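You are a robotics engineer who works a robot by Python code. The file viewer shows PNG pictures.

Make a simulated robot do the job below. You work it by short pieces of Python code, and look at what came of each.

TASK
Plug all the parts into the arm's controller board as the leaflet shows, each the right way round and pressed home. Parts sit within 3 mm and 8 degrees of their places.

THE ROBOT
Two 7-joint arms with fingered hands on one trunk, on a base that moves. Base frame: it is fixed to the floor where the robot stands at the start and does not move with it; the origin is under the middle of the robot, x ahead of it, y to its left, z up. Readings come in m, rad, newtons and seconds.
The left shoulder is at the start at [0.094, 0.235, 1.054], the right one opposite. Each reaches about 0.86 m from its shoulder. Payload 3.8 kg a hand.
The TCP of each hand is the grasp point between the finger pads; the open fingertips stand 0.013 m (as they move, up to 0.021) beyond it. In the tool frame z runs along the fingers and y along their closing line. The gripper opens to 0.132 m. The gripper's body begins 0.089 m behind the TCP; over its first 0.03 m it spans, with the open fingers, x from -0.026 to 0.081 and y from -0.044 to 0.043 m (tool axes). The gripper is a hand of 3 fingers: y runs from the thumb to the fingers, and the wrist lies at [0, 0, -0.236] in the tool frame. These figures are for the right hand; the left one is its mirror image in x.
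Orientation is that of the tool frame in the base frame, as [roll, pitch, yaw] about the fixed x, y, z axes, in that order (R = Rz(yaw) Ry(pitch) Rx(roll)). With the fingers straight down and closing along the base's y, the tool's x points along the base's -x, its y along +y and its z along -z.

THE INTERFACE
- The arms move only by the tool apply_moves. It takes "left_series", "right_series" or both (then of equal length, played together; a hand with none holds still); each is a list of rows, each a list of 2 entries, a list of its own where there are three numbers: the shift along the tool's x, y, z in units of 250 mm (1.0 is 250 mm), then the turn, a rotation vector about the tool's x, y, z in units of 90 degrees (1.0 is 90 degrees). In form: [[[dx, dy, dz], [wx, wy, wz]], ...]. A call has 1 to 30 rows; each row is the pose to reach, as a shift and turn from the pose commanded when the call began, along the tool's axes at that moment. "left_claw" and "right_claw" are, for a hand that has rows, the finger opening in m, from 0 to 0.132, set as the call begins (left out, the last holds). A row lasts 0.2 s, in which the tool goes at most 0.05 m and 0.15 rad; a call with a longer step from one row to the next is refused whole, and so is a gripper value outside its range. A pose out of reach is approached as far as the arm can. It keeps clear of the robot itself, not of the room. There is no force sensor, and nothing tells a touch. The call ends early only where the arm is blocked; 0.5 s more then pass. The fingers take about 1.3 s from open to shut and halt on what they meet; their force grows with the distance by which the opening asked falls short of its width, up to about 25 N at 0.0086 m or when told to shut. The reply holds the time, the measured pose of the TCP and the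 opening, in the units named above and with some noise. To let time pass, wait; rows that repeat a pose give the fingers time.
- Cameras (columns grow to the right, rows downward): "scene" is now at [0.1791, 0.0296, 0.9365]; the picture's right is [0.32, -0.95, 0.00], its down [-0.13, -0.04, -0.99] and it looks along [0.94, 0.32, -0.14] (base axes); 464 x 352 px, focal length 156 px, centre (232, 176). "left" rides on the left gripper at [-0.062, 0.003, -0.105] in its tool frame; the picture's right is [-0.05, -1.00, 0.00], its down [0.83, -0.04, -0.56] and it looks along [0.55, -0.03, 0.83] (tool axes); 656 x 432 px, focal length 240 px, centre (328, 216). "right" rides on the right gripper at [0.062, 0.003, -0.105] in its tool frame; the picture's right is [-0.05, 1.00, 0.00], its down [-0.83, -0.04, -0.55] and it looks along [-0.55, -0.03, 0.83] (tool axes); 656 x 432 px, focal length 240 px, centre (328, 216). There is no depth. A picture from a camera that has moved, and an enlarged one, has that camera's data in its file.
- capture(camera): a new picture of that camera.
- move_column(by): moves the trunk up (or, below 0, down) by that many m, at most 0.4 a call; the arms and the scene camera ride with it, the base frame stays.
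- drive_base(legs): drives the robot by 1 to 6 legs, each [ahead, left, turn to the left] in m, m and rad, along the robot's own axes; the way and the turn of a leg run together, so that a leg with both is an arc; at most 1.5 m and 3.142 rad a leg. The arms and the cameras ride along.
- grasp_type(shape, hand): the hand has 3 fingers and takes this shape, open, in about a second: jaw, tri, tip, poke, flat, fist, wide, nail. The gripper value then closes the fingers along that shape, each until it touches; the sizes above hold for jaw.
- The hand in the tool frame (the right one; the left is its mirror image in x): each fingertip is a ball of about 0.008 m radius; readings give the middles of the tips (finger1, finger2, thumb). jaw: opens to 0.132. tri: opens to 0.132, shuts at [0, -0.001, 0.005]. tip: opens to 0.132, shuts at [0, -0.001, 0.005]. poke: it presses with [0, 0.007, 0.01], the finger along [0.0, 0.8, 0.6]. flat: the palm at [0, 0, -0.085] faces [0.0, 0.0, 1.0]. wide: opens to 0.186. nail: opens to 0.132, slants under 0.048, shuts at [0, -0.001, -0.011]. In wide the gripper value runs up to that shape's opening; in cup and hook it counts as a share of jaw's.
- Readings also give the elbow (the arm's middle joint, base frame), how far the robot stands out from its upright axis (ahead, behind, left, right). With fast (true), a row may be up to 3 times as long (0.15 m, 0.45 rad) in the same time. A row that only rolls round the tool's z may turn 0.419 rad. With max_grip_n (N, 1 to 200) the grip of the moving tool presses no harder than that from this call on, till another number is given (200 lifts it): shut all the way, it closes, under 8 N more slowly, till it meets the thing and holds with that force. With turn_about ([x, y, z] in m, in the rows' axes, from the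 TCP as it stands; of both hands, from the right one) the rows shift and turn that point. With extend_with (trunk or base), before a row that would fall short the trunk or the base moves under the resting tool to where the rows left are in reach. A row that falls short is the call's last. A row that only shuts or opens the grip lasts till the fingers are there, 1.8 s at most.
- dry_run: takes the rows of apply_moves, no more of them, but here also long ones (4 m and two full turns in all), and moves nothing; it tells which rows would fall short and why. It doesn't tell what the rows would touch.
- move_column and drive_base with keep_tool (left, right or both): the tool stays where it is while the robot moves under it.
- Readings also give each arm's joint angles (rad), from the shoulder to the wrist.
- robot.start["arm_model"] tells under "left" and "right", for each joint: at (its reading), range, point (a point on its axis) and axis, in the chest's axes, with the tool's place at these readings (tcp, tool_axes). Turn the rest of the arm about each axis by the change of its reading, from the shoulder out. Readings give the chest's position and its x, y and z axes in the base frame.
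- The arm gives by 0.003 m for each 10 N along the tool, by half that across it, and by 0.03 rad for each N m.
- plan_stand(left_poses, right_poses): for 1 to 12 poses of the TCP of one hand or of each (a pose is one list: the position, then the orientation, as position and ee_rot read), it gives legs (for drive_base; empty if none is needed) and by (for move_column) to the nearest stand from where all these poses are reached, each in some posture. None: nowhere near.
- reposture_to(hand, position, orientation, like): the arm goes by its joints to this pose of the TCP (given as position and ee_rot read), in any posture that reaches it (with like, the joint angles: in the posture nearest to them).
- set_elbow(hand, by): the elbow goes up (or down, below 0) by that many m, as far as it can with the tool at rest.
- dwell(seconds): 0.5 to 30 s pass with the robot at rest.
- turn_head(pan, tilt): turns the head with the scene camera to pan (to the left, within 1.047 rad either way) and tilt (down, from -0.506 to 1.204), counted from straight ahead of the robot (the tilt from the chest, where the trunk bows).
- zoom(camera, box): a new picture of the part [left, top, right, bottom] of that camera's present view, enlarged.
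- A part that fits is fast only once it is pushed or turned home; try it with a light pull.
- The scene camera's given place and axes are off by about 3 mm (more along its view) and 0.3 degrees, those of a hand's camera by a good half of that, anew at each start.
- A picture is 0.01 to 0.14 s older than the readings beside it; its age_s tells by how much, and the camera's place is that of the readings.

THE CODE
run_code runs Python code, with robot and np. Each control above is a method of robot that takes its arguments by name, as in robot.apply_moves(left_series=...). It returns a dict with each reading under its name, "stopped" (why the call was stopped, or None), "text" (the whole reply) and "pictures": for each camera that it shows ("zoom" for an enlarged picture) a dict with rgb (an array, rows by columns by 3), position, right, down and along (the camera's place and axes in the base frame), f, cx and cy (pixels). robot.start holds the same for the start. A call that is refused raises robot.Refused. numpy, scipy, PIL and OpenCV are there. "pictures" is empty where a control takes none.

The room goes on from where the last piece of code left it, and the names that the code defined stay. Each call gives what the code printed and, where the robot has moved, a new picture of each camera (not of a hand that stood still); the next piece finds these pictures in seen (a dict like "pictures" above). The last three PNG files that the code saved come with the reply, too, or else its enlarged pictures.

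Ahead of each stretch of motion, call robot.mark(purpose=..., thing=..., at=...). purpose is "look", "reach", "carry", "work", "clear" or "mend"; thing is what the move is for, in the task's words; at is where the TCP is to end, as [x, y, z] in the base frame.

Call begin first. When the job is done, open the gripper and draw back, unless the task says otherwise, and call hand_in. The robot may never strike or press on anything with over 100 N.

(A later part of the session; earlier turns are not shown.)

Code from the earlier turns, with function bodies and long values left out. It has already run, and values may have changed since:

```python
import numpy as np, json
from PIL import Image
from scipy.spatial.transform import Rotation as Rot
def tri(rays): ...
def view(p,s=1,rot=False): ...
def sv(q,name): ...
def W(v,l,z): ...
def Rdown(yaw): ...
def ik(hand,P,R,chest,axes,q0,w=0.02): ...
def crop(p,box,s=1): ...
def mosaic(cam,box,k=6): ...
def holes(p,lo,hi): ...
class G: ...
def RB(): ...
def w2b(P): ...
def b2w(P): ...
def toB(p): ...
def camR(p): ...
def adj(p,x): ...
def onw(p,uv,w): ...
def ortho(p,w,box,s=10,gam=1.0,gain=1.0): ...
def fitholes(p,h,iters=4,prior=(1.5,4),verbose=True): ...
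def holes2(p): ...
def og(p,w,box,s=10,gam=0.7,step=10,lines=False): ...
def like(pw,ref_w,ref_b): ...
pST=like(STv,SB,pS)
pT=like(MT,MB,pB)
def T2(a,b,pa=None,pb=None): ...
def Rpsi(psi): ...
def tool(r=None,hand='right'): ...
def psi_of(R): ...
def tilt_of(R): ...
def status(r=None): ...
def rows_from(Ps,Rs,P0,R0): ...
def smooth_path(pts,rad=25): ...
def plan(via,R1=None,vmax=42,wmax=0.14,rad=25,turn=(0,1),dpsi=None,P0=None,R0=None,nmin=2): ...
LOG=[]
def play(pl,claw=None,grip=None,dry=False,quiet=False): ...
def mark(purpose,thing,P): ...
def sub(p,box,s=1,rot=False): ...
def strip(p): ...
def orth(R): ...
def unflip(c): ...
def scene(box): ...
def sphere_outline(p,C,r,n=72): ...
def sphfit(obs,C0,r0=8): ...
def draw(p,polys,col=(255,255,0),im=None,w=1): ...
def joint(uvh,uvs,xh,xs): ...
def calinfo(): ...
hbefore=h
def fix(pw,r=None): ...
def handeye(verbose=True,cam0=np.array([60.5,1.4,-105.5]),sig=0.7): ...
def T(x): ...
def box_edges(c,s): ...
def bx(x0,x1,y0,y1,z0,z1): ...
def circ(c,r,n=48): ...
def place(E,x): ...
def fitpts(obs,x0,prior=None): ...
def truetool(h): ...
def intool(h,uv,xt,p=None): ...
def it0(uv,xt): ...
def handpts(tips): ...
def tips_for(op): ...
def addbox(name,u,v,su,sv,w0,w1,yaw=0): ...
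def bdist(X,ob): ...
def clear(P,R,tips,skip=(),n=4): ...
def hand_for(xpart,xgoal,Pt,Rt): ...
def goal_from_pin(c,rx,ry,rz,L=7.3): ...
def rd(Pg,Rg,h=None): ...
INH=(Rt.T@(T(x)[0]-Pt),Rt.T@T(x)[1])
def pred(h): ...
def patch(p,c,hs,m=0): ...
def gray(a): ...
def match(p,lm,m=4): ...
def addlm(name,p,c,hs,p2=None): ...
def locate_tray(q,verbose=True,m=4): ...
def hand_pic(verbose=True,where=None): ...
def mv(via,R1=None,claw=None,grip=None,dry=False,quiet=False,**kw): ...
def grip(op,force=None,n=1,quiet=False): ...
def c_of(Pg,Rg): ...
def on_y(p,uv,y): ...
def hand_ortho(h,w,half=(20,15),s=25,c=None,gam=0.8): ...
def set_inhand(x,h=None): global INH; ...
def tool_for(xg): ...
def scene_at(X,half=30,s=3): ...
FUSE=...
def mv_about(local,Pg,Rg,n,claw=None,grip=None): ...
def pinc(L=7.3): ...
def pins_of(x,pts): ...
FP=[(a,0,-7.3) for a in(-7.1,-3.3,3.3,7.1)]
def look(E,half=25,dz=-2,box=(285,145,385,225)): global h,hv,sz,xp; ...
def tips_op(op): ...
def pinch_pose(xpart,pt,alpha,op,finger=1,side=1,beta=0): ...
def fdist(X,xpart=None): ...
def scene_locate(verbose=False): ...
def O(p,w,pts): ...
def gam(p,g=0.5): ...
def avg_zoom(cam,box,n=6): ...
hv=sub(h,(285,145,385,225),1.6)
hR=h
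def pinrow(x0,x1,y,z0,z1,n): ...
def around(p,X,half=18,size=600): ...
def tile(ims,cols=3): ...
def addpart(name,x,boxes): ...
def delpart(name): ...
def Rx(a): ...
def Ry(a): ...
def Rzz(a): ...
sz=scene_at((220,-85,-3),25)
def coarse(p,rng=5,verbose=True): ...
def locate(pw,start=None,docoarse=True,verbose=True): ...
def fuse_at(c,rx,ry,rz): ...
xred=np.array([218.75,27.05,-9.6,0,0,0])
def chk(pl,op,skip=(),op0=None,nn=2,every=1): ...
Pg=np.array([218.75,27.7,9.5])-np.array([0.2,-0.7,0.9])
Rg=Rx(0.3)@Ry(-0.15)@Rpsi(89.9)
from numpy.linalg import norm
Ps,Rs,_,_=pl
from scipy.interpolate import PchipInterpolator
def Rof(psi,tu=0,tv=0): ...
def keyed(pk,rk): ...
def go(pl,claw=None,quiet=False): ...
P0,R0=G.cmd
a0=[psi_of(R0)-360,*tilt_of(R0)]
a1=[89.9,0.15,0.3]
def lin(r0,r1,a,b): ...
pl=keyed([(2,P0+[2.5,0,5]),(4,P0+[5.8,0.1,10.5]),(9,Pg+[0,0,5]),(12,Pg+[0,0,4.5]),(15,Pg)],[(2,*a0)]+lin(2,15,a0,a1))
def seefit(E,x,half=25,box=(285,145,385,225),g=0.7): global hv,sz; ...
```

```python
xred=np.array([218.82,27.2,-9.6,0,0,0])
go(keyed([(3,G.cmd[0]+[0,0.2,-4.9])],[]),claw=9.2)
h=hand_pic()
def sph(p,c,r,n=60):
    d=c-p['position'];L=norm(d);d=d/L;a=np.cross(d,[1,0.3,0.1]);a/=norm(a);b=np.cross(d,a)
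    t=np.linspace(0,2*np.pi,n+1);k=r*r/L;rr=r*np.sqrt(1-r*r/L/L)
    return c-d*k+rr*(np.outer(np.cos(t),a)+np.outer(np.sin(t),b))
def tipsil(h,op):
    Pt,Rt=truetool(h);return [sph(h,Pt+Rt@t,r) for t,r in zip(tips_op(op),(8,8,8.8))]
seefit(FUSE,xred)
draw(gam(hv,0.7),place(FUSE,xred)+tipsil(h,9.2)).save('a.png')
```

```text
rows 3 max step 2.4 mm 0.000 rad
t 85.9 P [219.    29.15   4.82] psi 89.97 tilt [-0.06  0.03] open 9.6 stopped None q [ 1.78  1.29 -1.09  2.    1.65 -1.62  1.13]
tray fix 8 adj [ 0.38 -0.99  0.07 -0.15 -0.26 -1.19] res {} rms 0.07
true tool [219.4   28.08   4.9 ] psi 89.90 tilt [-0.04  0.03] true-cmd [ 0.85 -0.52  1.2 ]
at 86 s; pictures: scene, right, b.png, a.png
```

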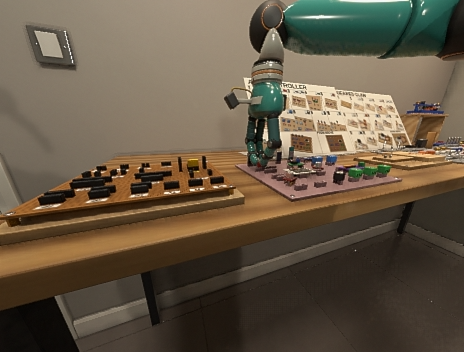

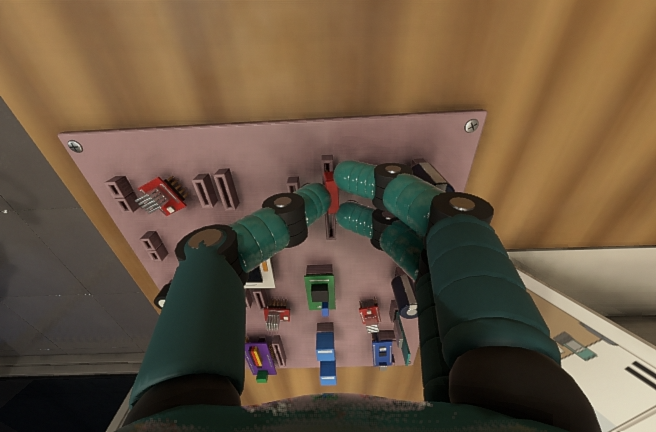

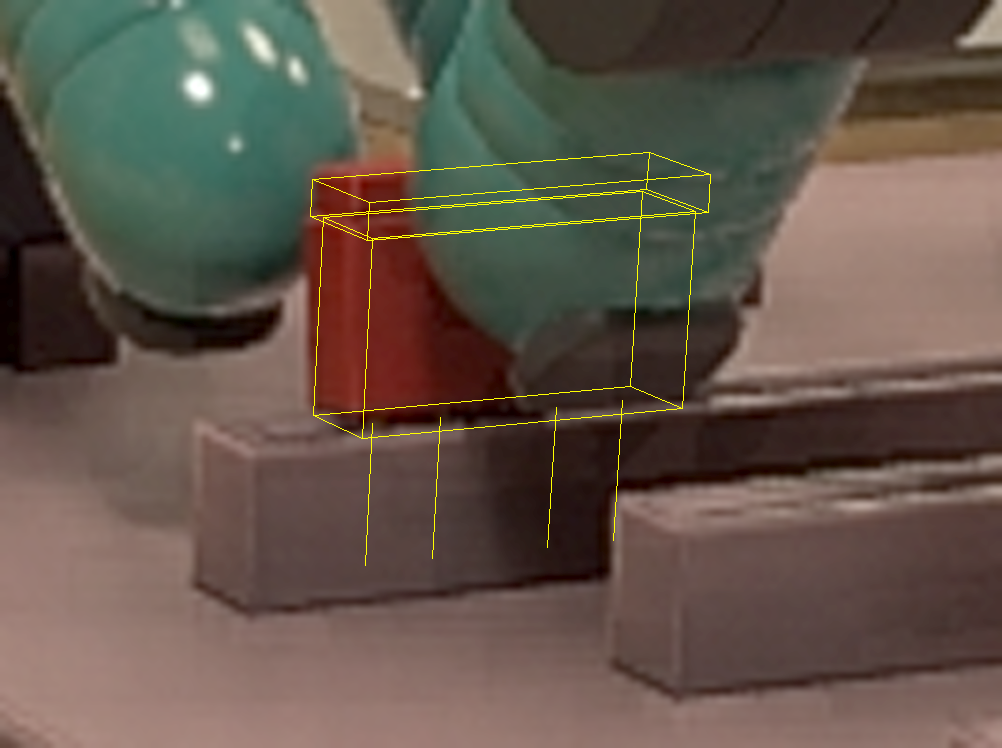

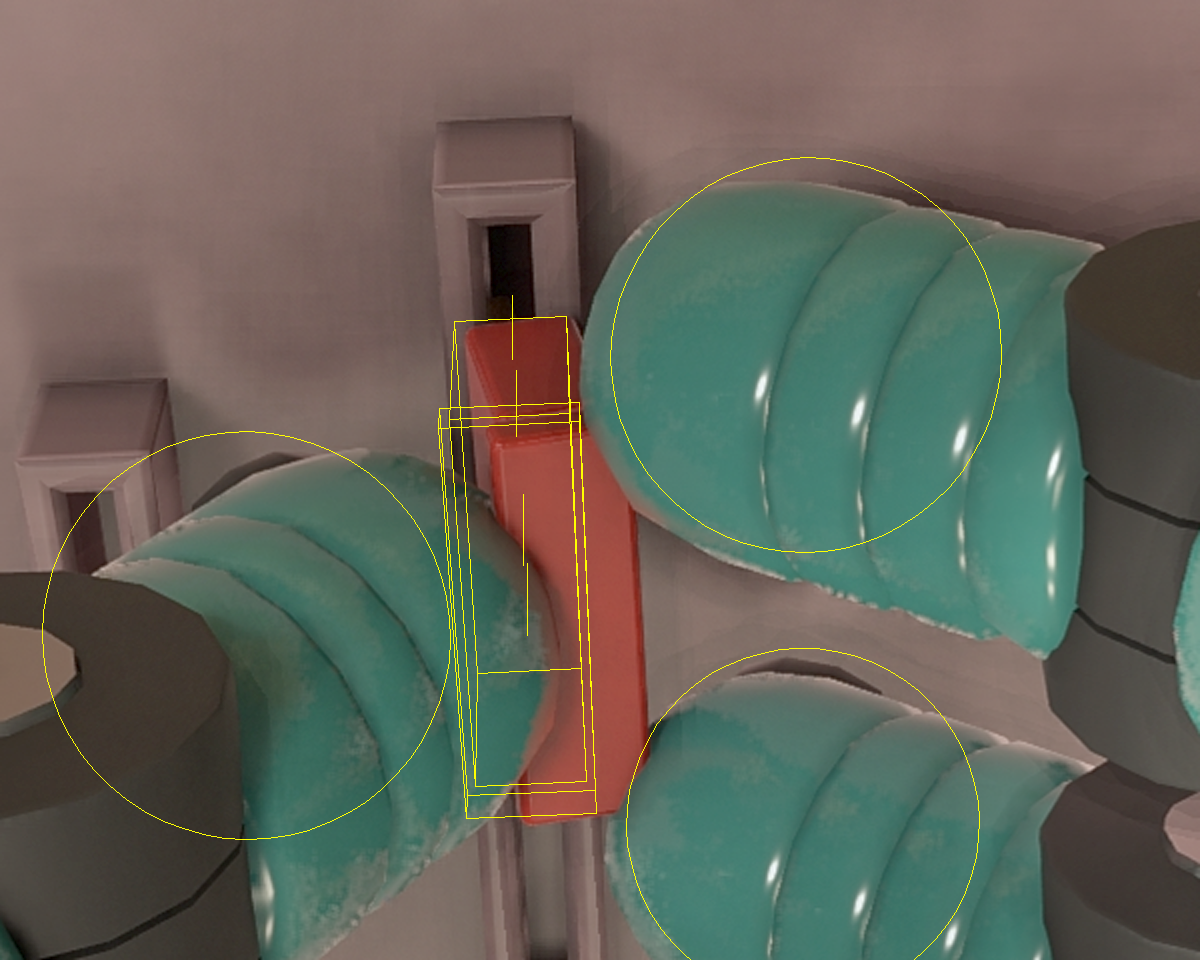

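```python
print((np.array(G.r['right_fingertips'])*1000).round(1).tolist(),G.r['right_opening'])
for i,L in enumerate(LOG):
    if 'right_fingertips' in L:
        t=np.array(L['right_fingertips'])*1000
        print(i,'t %.1f'%L['time_s'],'open %.1f'%(L['right_opening']*1000),'f1 y %.1f z %.1f  f2 y %.1f z %.1f  th y %.1f z %.1f'%(t[0,1],t[0,2],t[1,1],t[1,2],t[2,1],t[2,2]))
print(G.r['text'])
Image.new('RGB',(8,8)).save('a.png')
```

```text
[[11.6, 9.4, 4.0], [-12.5, 9.9, 3.6], [0.2, -9.0, 2.2]] 0.0096
0 t 10.0 open 23.1 f1 y 19.1 z 4.0  f2 y 18.9 z 5.7  th y -20.5 z 3.7
1 t 11.4 open 15.2 f1 y 15.2 z 4.8  f2 y 14.2 z 5.5  th y -17.8 z 3.4
2 t 12.5 open 1.0 f1 y 7.2 z 5.2  f2 y 7.5 z 5.4  th y -10.0 z 3.9
3 t 13.7 open 0.3 f1 y 5.8 z 4.6  f2 y 1.6 z 2.5  th y -6.0 z 2.4
4 t 16.1 open 0.0 f1 y 3.8 z 5.3  f2 y 1.6 z 2.5  th y -6.0 z 2.4
5 t 18.5 open 0.0 f1 y 5.0 z 4.2  f2 y 1.6 z 2.5  th y -6.9 z 2.3
6 t 19.6 open 0.0 f1 y 5.0 z 4.2  f2 y 1.6 z 2.5  th y -6.9 z 2.3
7 t 20.4 open 3.9 f1 y 7.5 z 4.9  f2 y 3.7 z 3.0  th y -8.6 z 2.6
8 t 21.4 open 9.7 f1 y 12.2 z 4.4  f2 y 11.0 z 4.0  th y -12.4 z 3.8
9 t 22.3 open 10.1 f1 y 12.2 z 4.4  f2 y 11.5 z 4.4  th y -12.9 z 4.3
10 t 25.1 open 13.7 f1 y 13.5 z 5.0  f2 y 14.3 z 6.2  th y -15.3 z 3.2
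11 t 25.8 open 13.7 f1 y 13.5 z 5.0  f2 y 14.3 z 6.2  th y -15.3 z 3.2
12 t 26.9 open 5.7 f1 y 10.4 z 3.5  f2 y 8.8 z 5.5  th y -10.1 z 2.3
13 t 28.8 open 4.9 f1 y 9.7 z 5.5  f2 y 8.8 z 5.5  th y -10.1 z 2.3
14 t 33.0 open 3.6 f1 y 9.7 z 5.5  f2 y 8.1 z 4.7  th y -9.8 z 4.2
15 t 33.9 open 3.2 f1 y 8.5 z 4.5  f2 y 8.1 z 4.7  th y -9.8 z 4.2
16 t 35.0 open 4.1 f1 y 8.5 z 4.5  f2 y 9.1 z 5.5  th y -9.8 z 4.2
17 t 36.9 open 10.4 f1 y 12.5 z 4.5  f2 y 12.0 z 5.4  th y -13.7 z 3.5
18 t 37.7 open 10.4 f1 y 12.5 z 4.5  f2 y 12.0 z 5.4  th y -13.7 z 3.5
19 t 38.6 open 8.0 f1 y 10.4 z 3.9  f2 y 9.5 z 3.8  th y -9.5 z 2.8
20 t 39.5 open 6.7 f1 y 8.6 z 5.7  f2 y 9.5 z 3.8  th y -9.5 z 2.8
21 t 41.2 open 4.8 f1 y 8.6 z 5.7  f2 y 9.4 z 5.2  th y -9.5 z 3.4
22 t 43.1 open 3.7 f1 y 8.7 z 4.5  f2 y 6.9 z 3.6  th y -8.6 z 2.8
23 t 44.0 open 3.9 f1 y 7.3 z 4.2  f2 y 8.9 z 3.9  th y -7.4 z 1.9
24 t 45.1 open 4.0 f1 y 8.1 z 4.2  f2 y 8.9 z 3.9  th y -7.4 z 1.9
25 t 45.6 open 4.0 f1 y 6.8 z 4.8  f2 y 8.9 z 3.9  th y -7.4 z 1.9
26 t 47.9 open 10.9 f1 y 12.4 z 5.9  f2 y 12.1 z 5.2  th y -13.4 z 2.5
27 t 49.9 open 0.0 f1 y 3.0 z 4.6  f2 y 2.9 z 3.9  th y -4.2 z 1.7
28 t 50.5 open 0.0 f1 y 3.0 z 4.6  f2 y 4.3 z 5.1  th y -4.2 z 2.8
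29 t 52.7 open 9.5 f1 y 13.1 z 5.6  f2 y 13.2 z 5.4  th y -13.4 z 3.6
30 t 54.8 open 5.3 f1 y 9.0 z 4.9  f2 y 10.5 z 5.0  th y -10.4 z 3.0
31 t 55.9 open 10.7 f1 y 12.2 z 5.0  f2 y 12.4 z 4.8  th y -12.8 z 4.1
32 t 62.0 open 12.4 f1 y 12.5 z 5.2  f2 y 14.0 z 4.1  th y -14.0 z 4.0
33 t 63.7 open 7.8 f1 y 11.8 z 5.7  f2 y 12.5 z 5.5  th y -12.9 z 4.5
34 t 64.2 open 7.8 f1 y 11.8 z 5.7  f2 y 12.5 z 5.5  th y -12.9 z 4.5
35 t 64.9 open 7.0 f1 y 9.8 z 3.6  f2 y 10.6 z 5.2  th y -9.3 z 2.5
36 t 67.4 open 5.1 f1 y 10.6 z 5.0  f2 y 10.6 z 5.2  th y -10.0 z 4.3
37 t 68.5 open 5.6 f1 y 10.6 z 5.0  f2 y 8.8 z 3.6  th y -10.3 z 3.0
38 t 69.2 open 4.1 f1 y 10.6 z 5.0  f2 y 9.9 z 5.1  th y -11.0 z 4.1
39 t 71.3 open 1.1 f1 y 6.8 z 3.8  f2 y 1.6 z 0.9  th y -4.0 z 1.3
40 t 73.9 open 0.3 f1 y 6.8 z 3.8  f2 y 1.6 z 0.9  th y -4.0 z 1.3
41 t 75.3 open 0.3 f1 y 6.8 z 3.8  f2 y 1.6 z 0.9  th y -4.0 z 1.3
42 t 76.7 open 8.3 f1 y 12.3 z 4.5  f2 y 5.7 z 2.5  th y -7.4 z 2.0
43 t 77.6 open 13.0 f1 y 14.6 z 5.5  f2 y 15.0 z 5.2  th y -15.1 z 4.6
44 t 79.7 open 13.5 f1 y 13.5 z 5.1  f2 y 14.7 z 5.4  th y -15.1 z 4.6
45 t 81.4 open 13.5 f1 y 13.5 z 5.1  f2 y 14.7 z 5.4  th y -15.1 z 4.6
46 t 84.8 open 19.1 f1 y 17.1 z 4.8  f2 y 17.5 z 4.5  th y -17.9 z 4.4
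47 t 85.9 open 9.6 f1 y 9.4 z 4.0  f2 y 9.9 z 3.6  th y -9.0 z 2.2
time_s: 85.9
left_position: [0.7359, 0.7938, 1.0407]
left_ee_rot: [-3.141, 0.0, 2.974]
left_opening: 0.132
left_shape: jaw
left_fingertips: [[-0.0121, 0.0744, 0.0046], [0.0122, 0.074, 0.0055], [0.0, -0.0748, 0.004]]
left_joint angles: [1.96, 1.695, -0.881, 1.74, -1.225, 2.011, -0.934]
left_elbow: [0.5371, 0.9668, 1.1431]
right_position: [0.6656, 0.2039, 0.8494]
right_ee_rot: [3.141, -0.001, 1.398]
right_opening: 0.0096
right_shape: jaw
right_fingertips: [[0.0116, 0.0094, 0.004], [-0.0125, 0.0099, 0.0036], [0.0002, -0.009, 0.0022]]
right_joint angles: [1.78, 1.293, -1.086, 1.995, 1.649, -1.62, 1.127]
right_elbow: [0.4715, -0.0205, 1.0676]
right joints allow a turn about the tool's z of: [1.745, -4.014]
trunk travel left (down, up): [-0.35, 0.132]
robot x, y, heading: [0.2306, 0.4905, -0.166]
stands out: [0.535, 0.28, 0.587, 0.528]
chest position: [0.2764, 0.4828, 1.0485]
chest axes: [[0.8611, -0.1474, -0.4866], [0.1687, 0.9857, 0.0], [0.4796, -0.0821, 0.8736]]
head pan, tilt: [-0.351, 0.298]
at 86 s; pictures: a.png
```

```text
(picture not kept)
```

```python
hv2=sub(h,(305,165,355,220),1100/55/6);sv(gam(hv2,0.6),'a.png')
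sz2=scene_at([216,27,-3],14);sv(gam(sz2,0.55),'b.png')
```

```text
at 86 s; pictures: a.png, b.png
```

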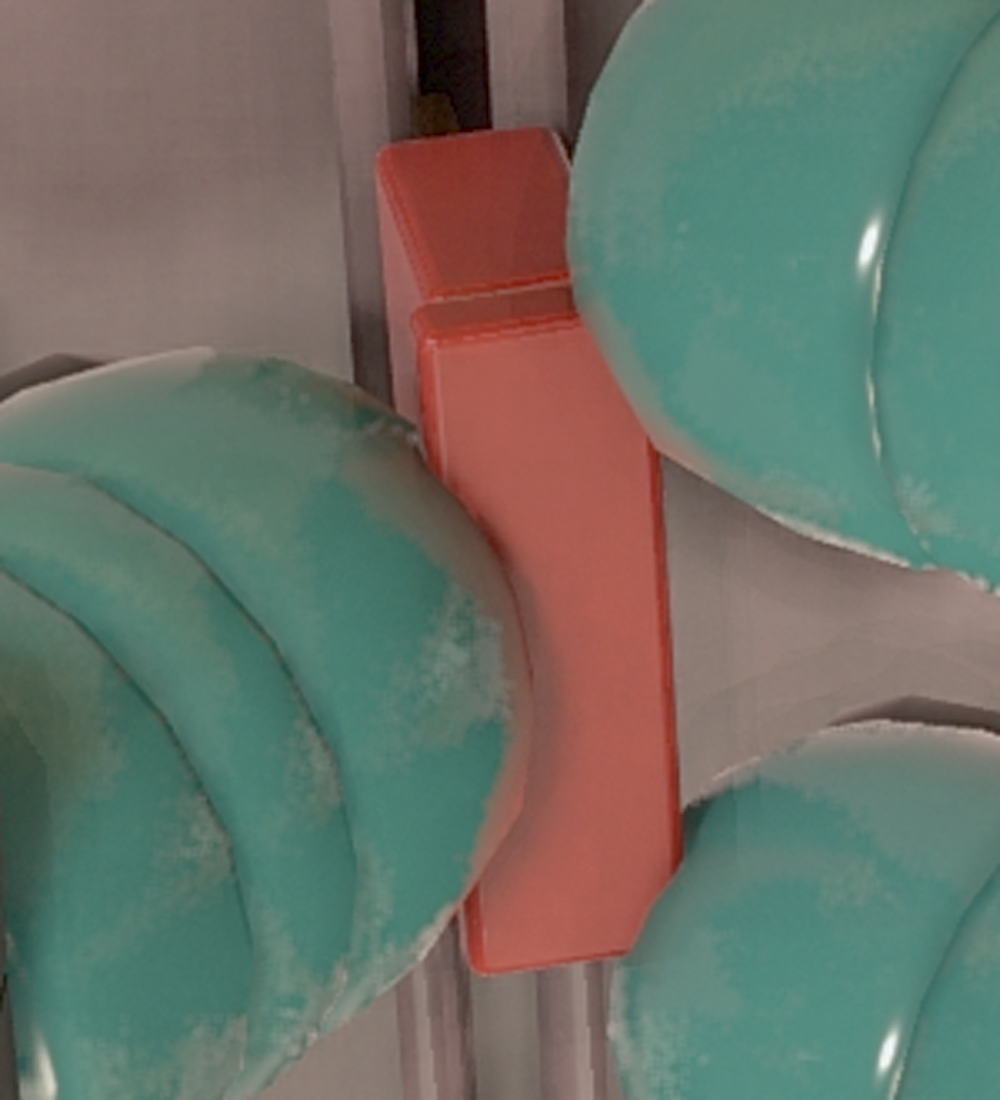

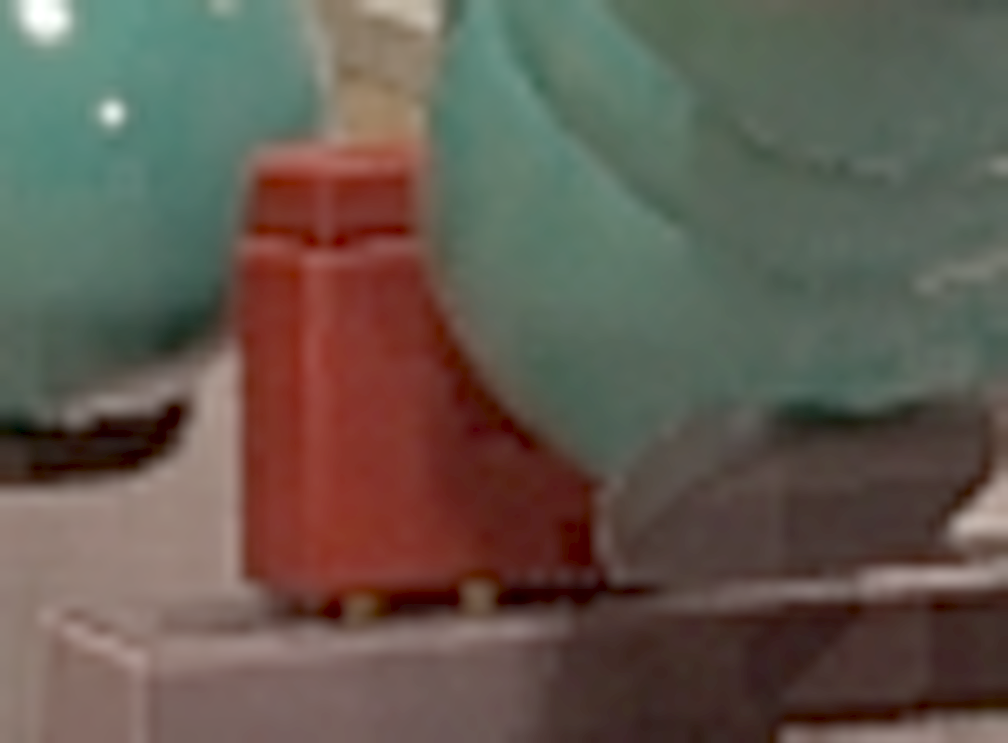

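```python
obs=[(hv2,[(-9.55,-2.9,12),(9.55,-2.9,12),(-9.05,-2.5,0),(-9.05,2.5,0),(-9.55,-2.9,10.1),(-7.1,0,-7.3)],[(414,342),(468,979),(375,147),(556,126),(408,307),(433,95)]),
   (sz2,[(-9.55,2.9,12),(-9.55,-2.9,12),(-9.05,2.5,0),(-9.05,-2.5,0)],[(250,150),(328,168),(243,578),(310,597)])]
x,r=fitpts(obs,xred);print(x.round(2),np.round(r,2))
Pt,Rt=truetool(h);tp=np.array(G.r['right_fingertips'])*1000
draw(gam(hv2,0.6),place(FUSE,x)+[sph(h,Pt+Rt@t,r) for t,r in zip(tp,(8,8,8.8))]).save('a.png');draw(gam(sz2,0.6),place(FUSE,x)).save('b.png')
print(pins_of(x,FP));t,Rp=T(x)
for a in tp: print('tip in fuse frame',(Rp.T@(Pt+Rt@a-t)).round(1))
set_inhand(x);print(INH[1].round(3))
```

```text
[218.69  27.68  -9.37  -7.53   3.14   0.29] [ 0.03  0.2  -0.23 -0.02 -0.02  0.07  0.12  0.07 -0.06  0.16  0.08 -0.22 -0.64  0.09  0.1  -0.05 -0.16  0.06  0.46  0.  ]
[[211.21  26.69 -16.2 ]
 [215.01  26.71 -16.41]
 [221.6   26.74 -16.77]
 [225.39  26.76 -16.98]]
tip in fuse frame [-11.4   8.5  10.9]
tip in fuse frame [12.7  8.6 12.6]
tip in fuse frame [ -0.2 -10.1  10.8]
in hand [ 0.7  -0.4  14.27]
[[-0.999  0.014 -0.053]
 [ 0.007  0.991  0.132]
 [ 0.054  0.131 -0.99 ]]
at 86 s; pictures: a.png, b.png
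```

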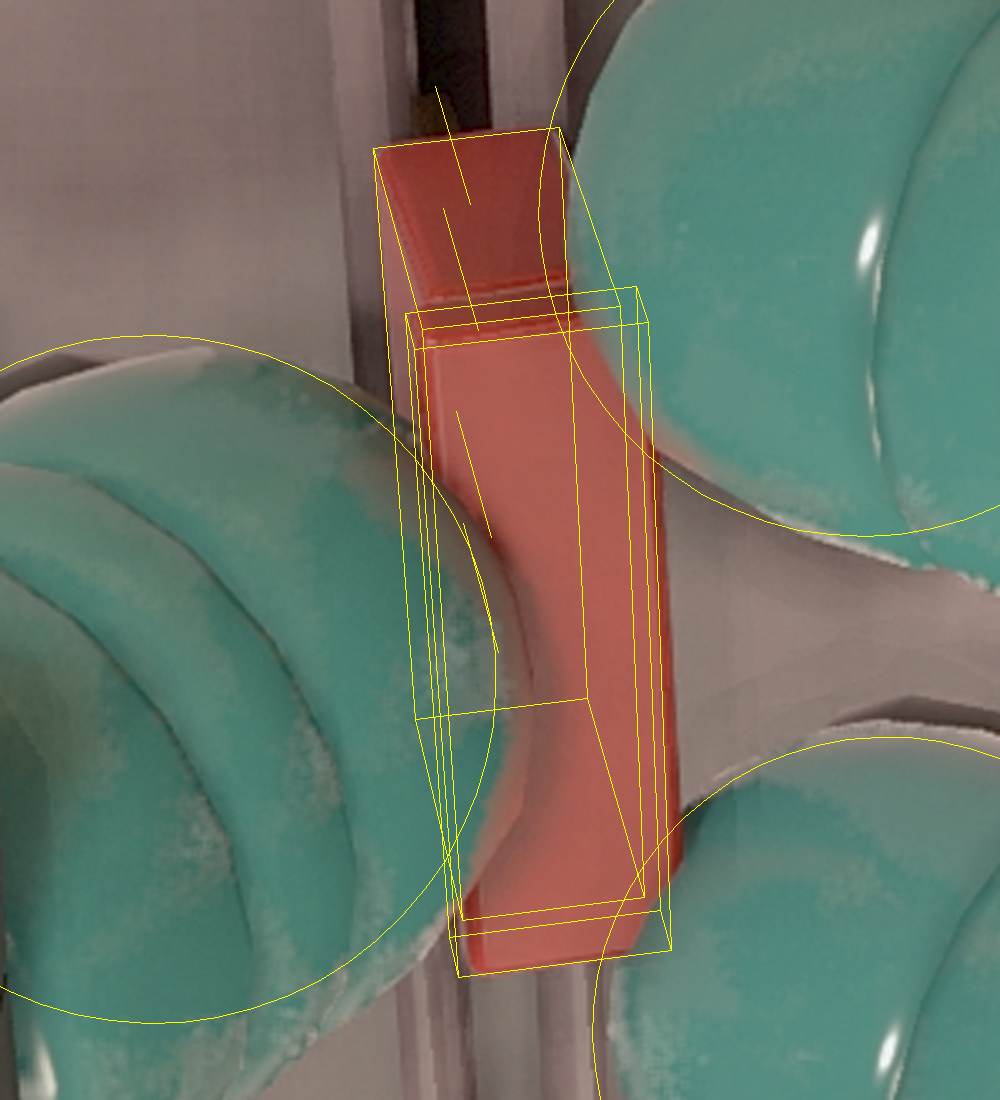

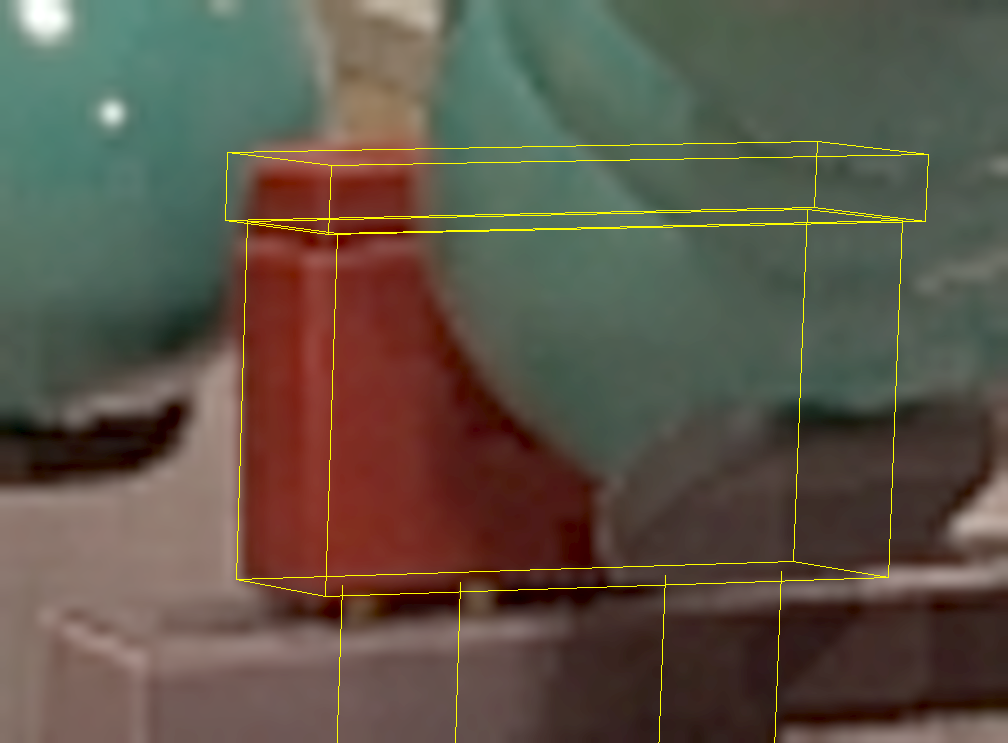

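```python
xa=np.array([220.0,-92.8,-9.6,0,0,0]);xb=np.array([260.0,-92.8,-9.6,0,0,0])
qa=around(hR,xa[:3]+[0,0,6],14,900);qb=around(hbefore,xb[:3]+[0,0,6],14,900)
draw(gam(qa,0.6),place(FUSE,xa)).save('a.png');draw(gam(qb,0.6),place(FUSE,xb)).save('b.png')
print(pST['position'],pT['position'])
qc=around(pST,xa[:3]+[20,0,6],36,1400);sv(gam(crop(qc,(0,400,1400,1000)),0.6),'c.png')
```

```text
[  41.5928 -271.3493   75.2823] [  80.6487 -145.4965  412.6957]
at 86 s; pictures: a.png, b.png, c.png
```

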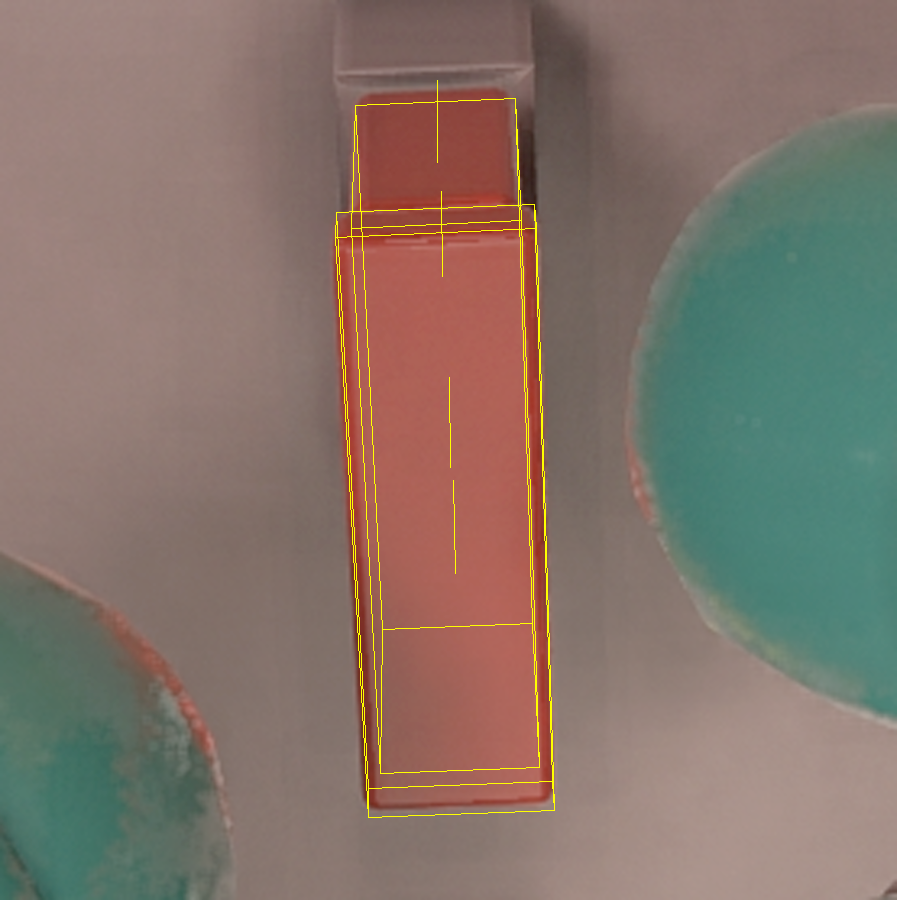

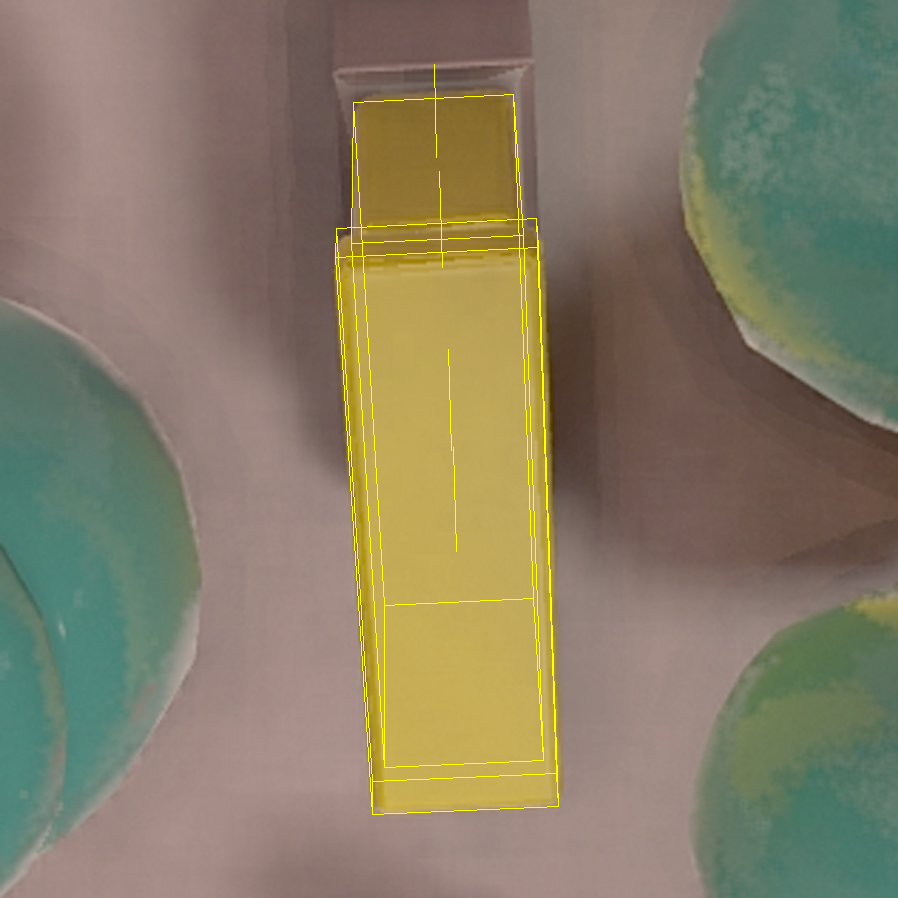

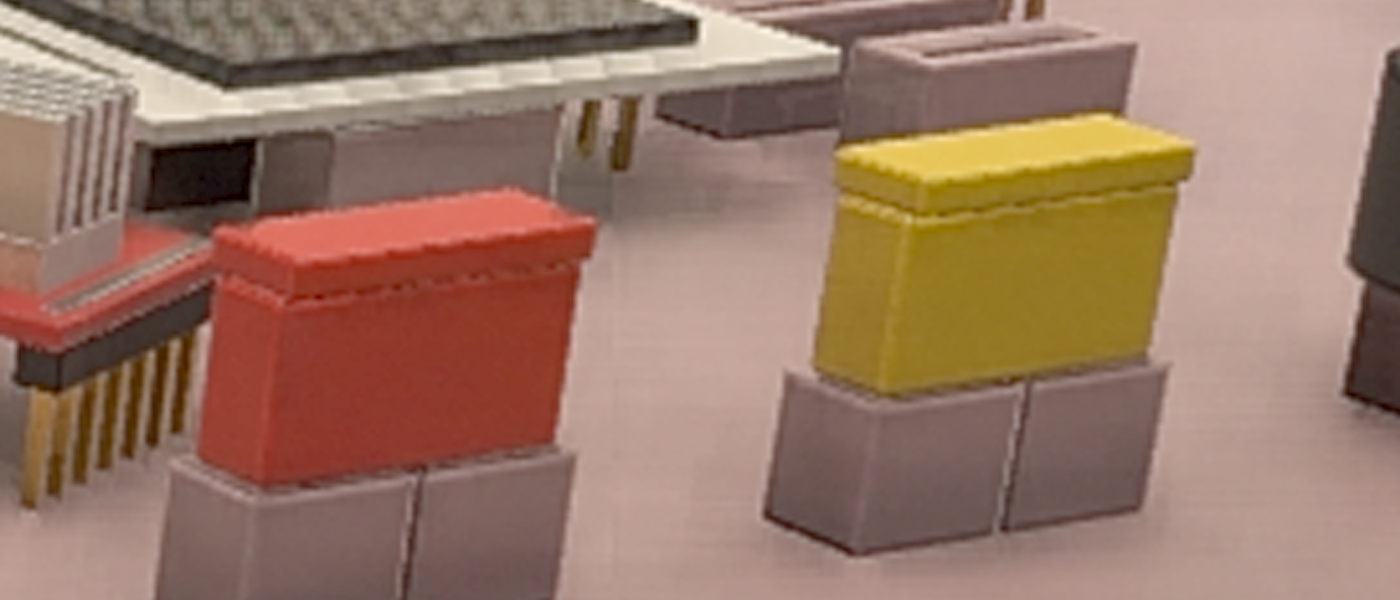

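```python
FL=9.35
FUSE=bx(-FL,FL,-2.95,2.95,10,12)+bx(-FL,FL,-2.5,2.5,0,10)+[np.array([[p[0],0,0],p]) for p in FP]
obs=[(hv2,[(-FL,-2.95,12),(FL,-2.95,12),(-FL,-2.5,0),(-FL,2.5,0),(-FL,-2.95,10),(-7.1,0,-7.3)],[(414,342),(468,979),(375,147),(556,126),(408,304),(433,100)]),
   (sz2,[(-FL,2.95,12),(-FL,-2.95,12),(-FL,2.5,0),(-FL,-2.5,0),(-7.1,0,-1),(-3.3,0,-1)],[(250,150),(328,168),(243,578),(310,597),(358,612),(480,603)])]
x,r=fitpts(obs,xred);print(x.round(2),np.round(r,2))
draw(gam(hv2,0.6),place(FUSE,x)).save('a.png');draw(gam(sz2,0.6),place(FUSE,x)).save('b.png')
print(pins_of(x,FP));t,Rp=T(x)
for a in tp: print('tip in fuse frame',(Rp.T@(Pt+Rt@a-t)).round(1))
set_inhand(x);print(INH[1].round(3))
```

```text
[218.95  27.63  -9.    -7.95   1.06   0.13] [ 0.05  0.22 -0.3   0.07 -0.06  0.02  0.08  0.04 -0.07  0.28  0.02  0.17 -0.65  0.08  0.09 -0.09 -0.18  0.04  0.41 -0.05 -0.18  0.16 -0.27  0.17]
[[211.72  26.6  -16.1 ]
 [215.52  26.61 -16.17]
 [222.12  26.62 -16.29]
 [225.92  26.63 -16.36]]
tip in fuse frame [-11.3   8.5  11. ]
tip in fuse frame [12.8  8.7 11.9]
tip in fuse frame [  0.  -10.1  10.4]
in hand [ 0.44 -0.46 13.91]
[[-1.     0.006 -0.017]
 [ 0.004  0.99   0.139]
 [ 0.018  0.139 -0.99 ]]
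at 86 s; pictures: a.png, b.png
```

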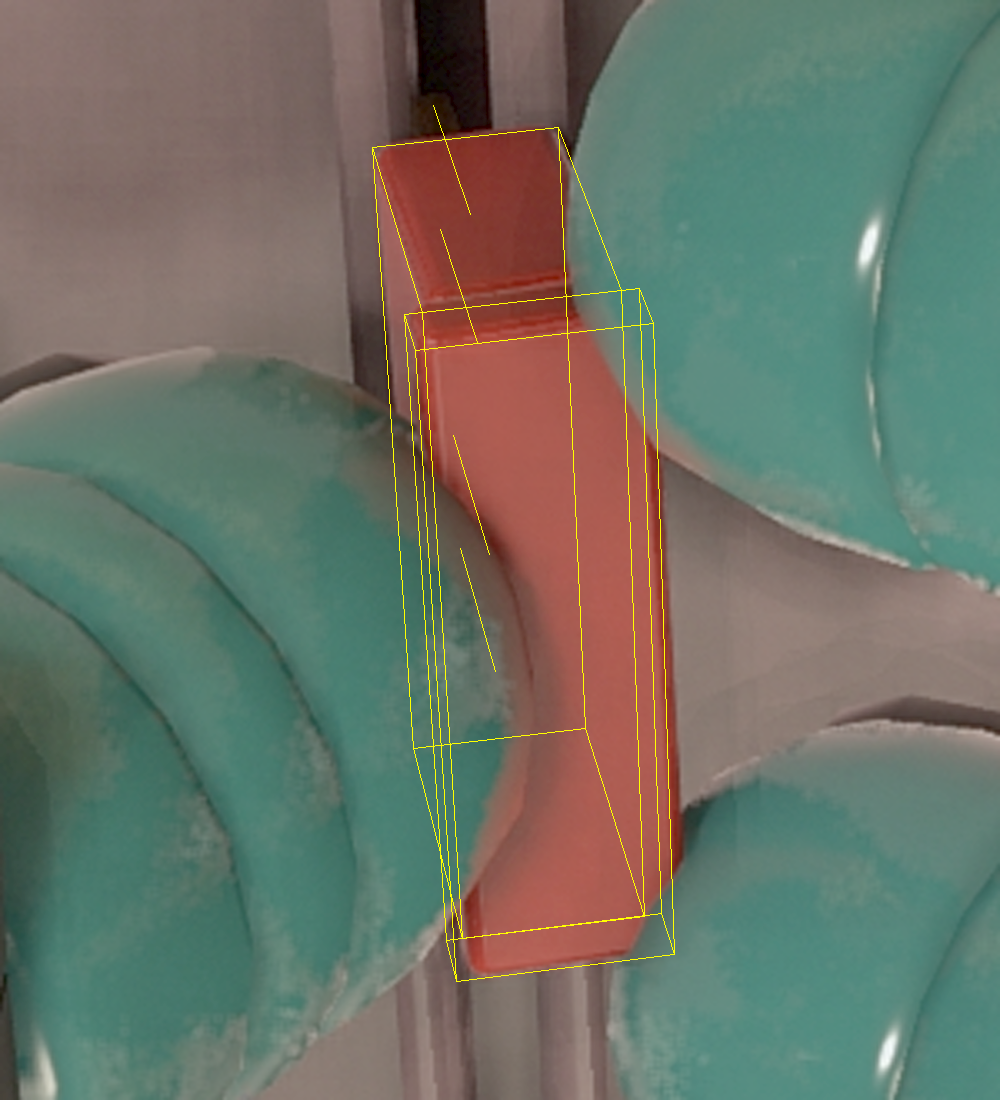

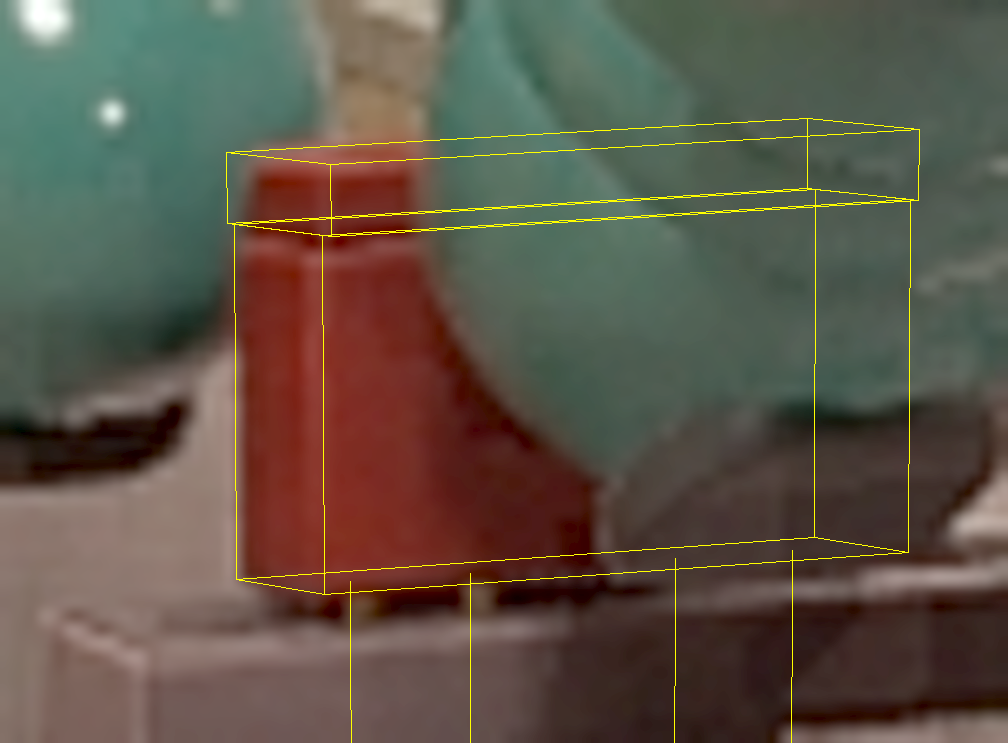

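```python
mark('mend','red fuse',G.cmd[0]+[-0.1,-0.9,-0.5])
go(keyed([(3,G.cmd[0]+[-0.1,-0.9,-0.5])],[]),claw=13)
h=hand_pic()
xred=np.array([218.95,27.2,-9.6,0,0,0])
seefit(FUSE,xred)
print((np.array(G.r['right_fingertips'])*1000).round(1).tolist())
```

```text
rows 3 max step 0.5 mm 0.000 rad
t 87.0 P [217.96  29.28   2.42] psi 89.97 tilt [-0.06  0.03] open 11.6 stopped None q [ 1.78  1.29 -1.09  2.    1.65 -1.62  1.13]
tray fix 8 adj [ 1.1  -1.71  1.67 -0.01 -0.33 -1.43] res {} rms 0.08
true tool [219.1   27.48   4.11] psi 89.89 tilt [-0.04  0.03] true-cmd [ 0.65 -0.22  0.91]
[[11.7, 11.0, 3.6], [-11.7, 10.8, 3.7], [-0.1, -9.6, 2.2]]
at 87 s; pictures: scene, a.png, b.png
```

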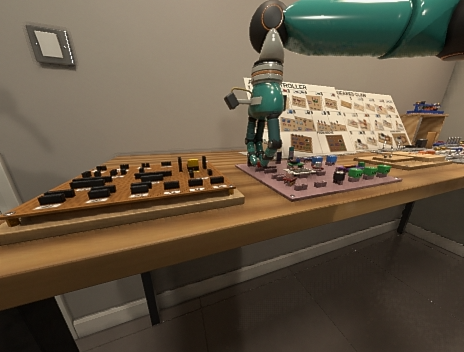

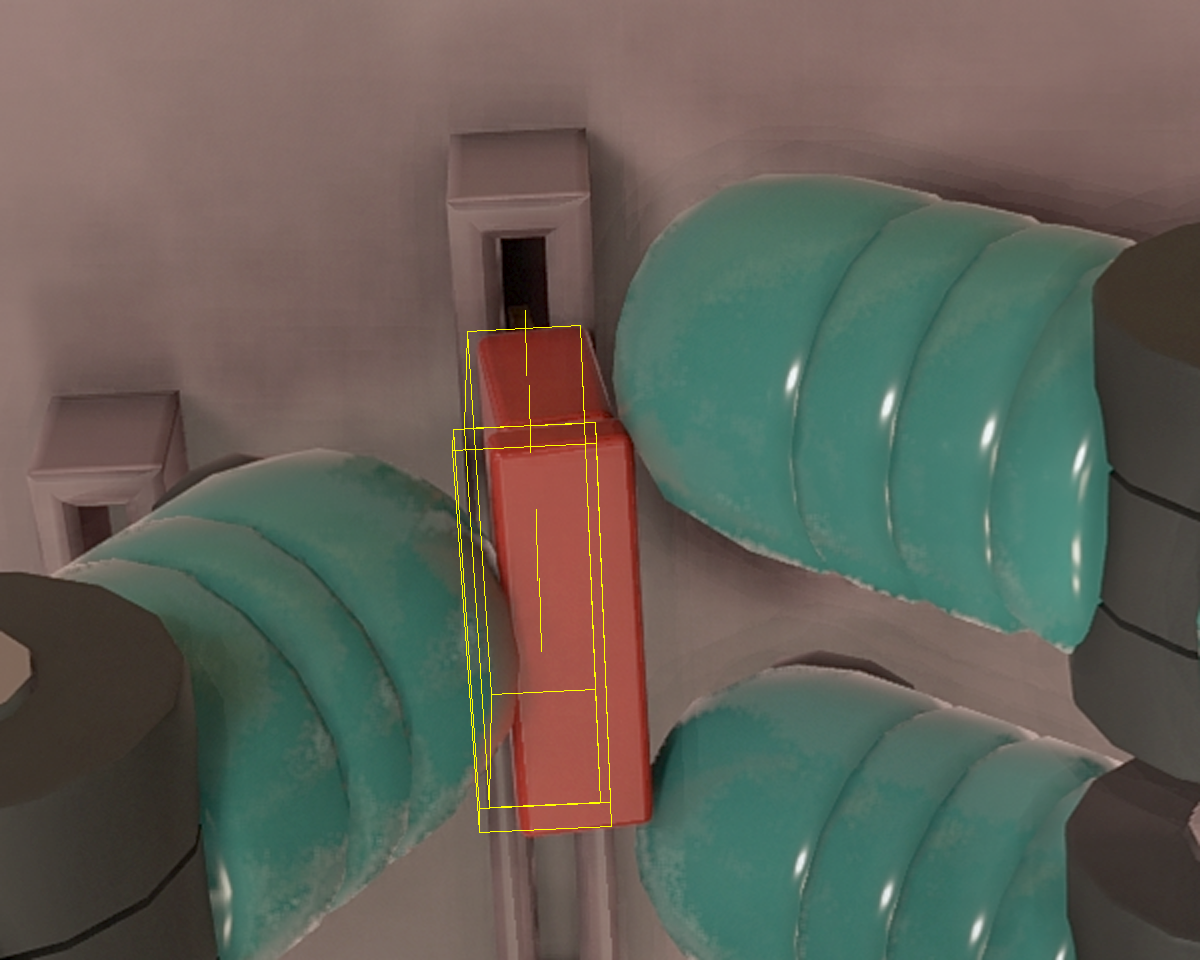

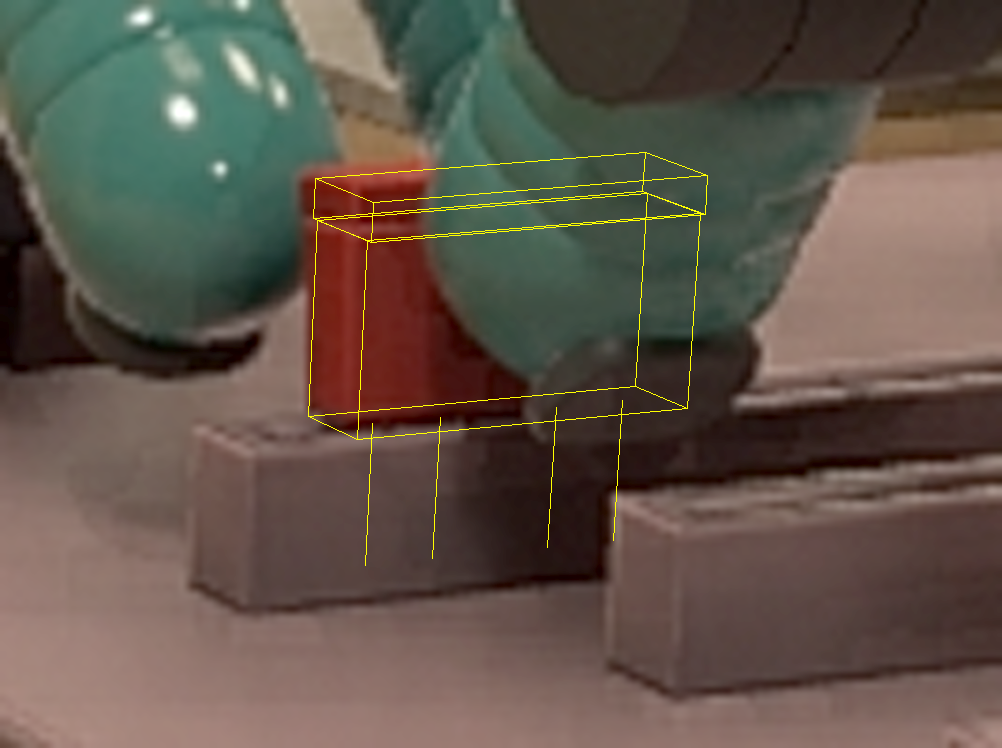

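```python
mark('reach','red fuse',G.cmd[0]+[0,-1.1,0])
go(keyed([(2,G.cmd[0]+[0,-1.1,0])],[]),quiet=True)
grip(5.4,n=2)
h=hand_pic()
hv2=sub(h,(305,165,355,220),1100/55/6);draw(gam(hv2,0.6),place(FUSE,xred)).save('a.png')
scene_locate();sz2=scene_at([216,27,-3],14);draw(gam(sz2,0.55),place(FUSE,xred)).save('b.png')
```

```text
rows 2 max step 0.6 mm 0.000 rad
t 89.4 P [218.6   27.36   5.42] psi 89.97 tilt [-0.06  0.03] open 6.9 stopped None q [ 1.78  1.3  -1.09  2.    1.65 -1.62  1.14]
tips [[11.1, 9.9, 4.1], [-11.2, 8.7, 4.3], [-0.1, -8.9, 2.0]]
tray fix 7 adj [-0.16 -1.47 -1.21  1.18 -0.   -1.31] res {} rms 0.08
true tool [218.44  25.93   4.21] psi 89.89 tilt [-0.06  0.1 ] true-cmd [-0.01 -0.67  1.01]
at 89 s; pictures: scene, right, a.png, b.png
```

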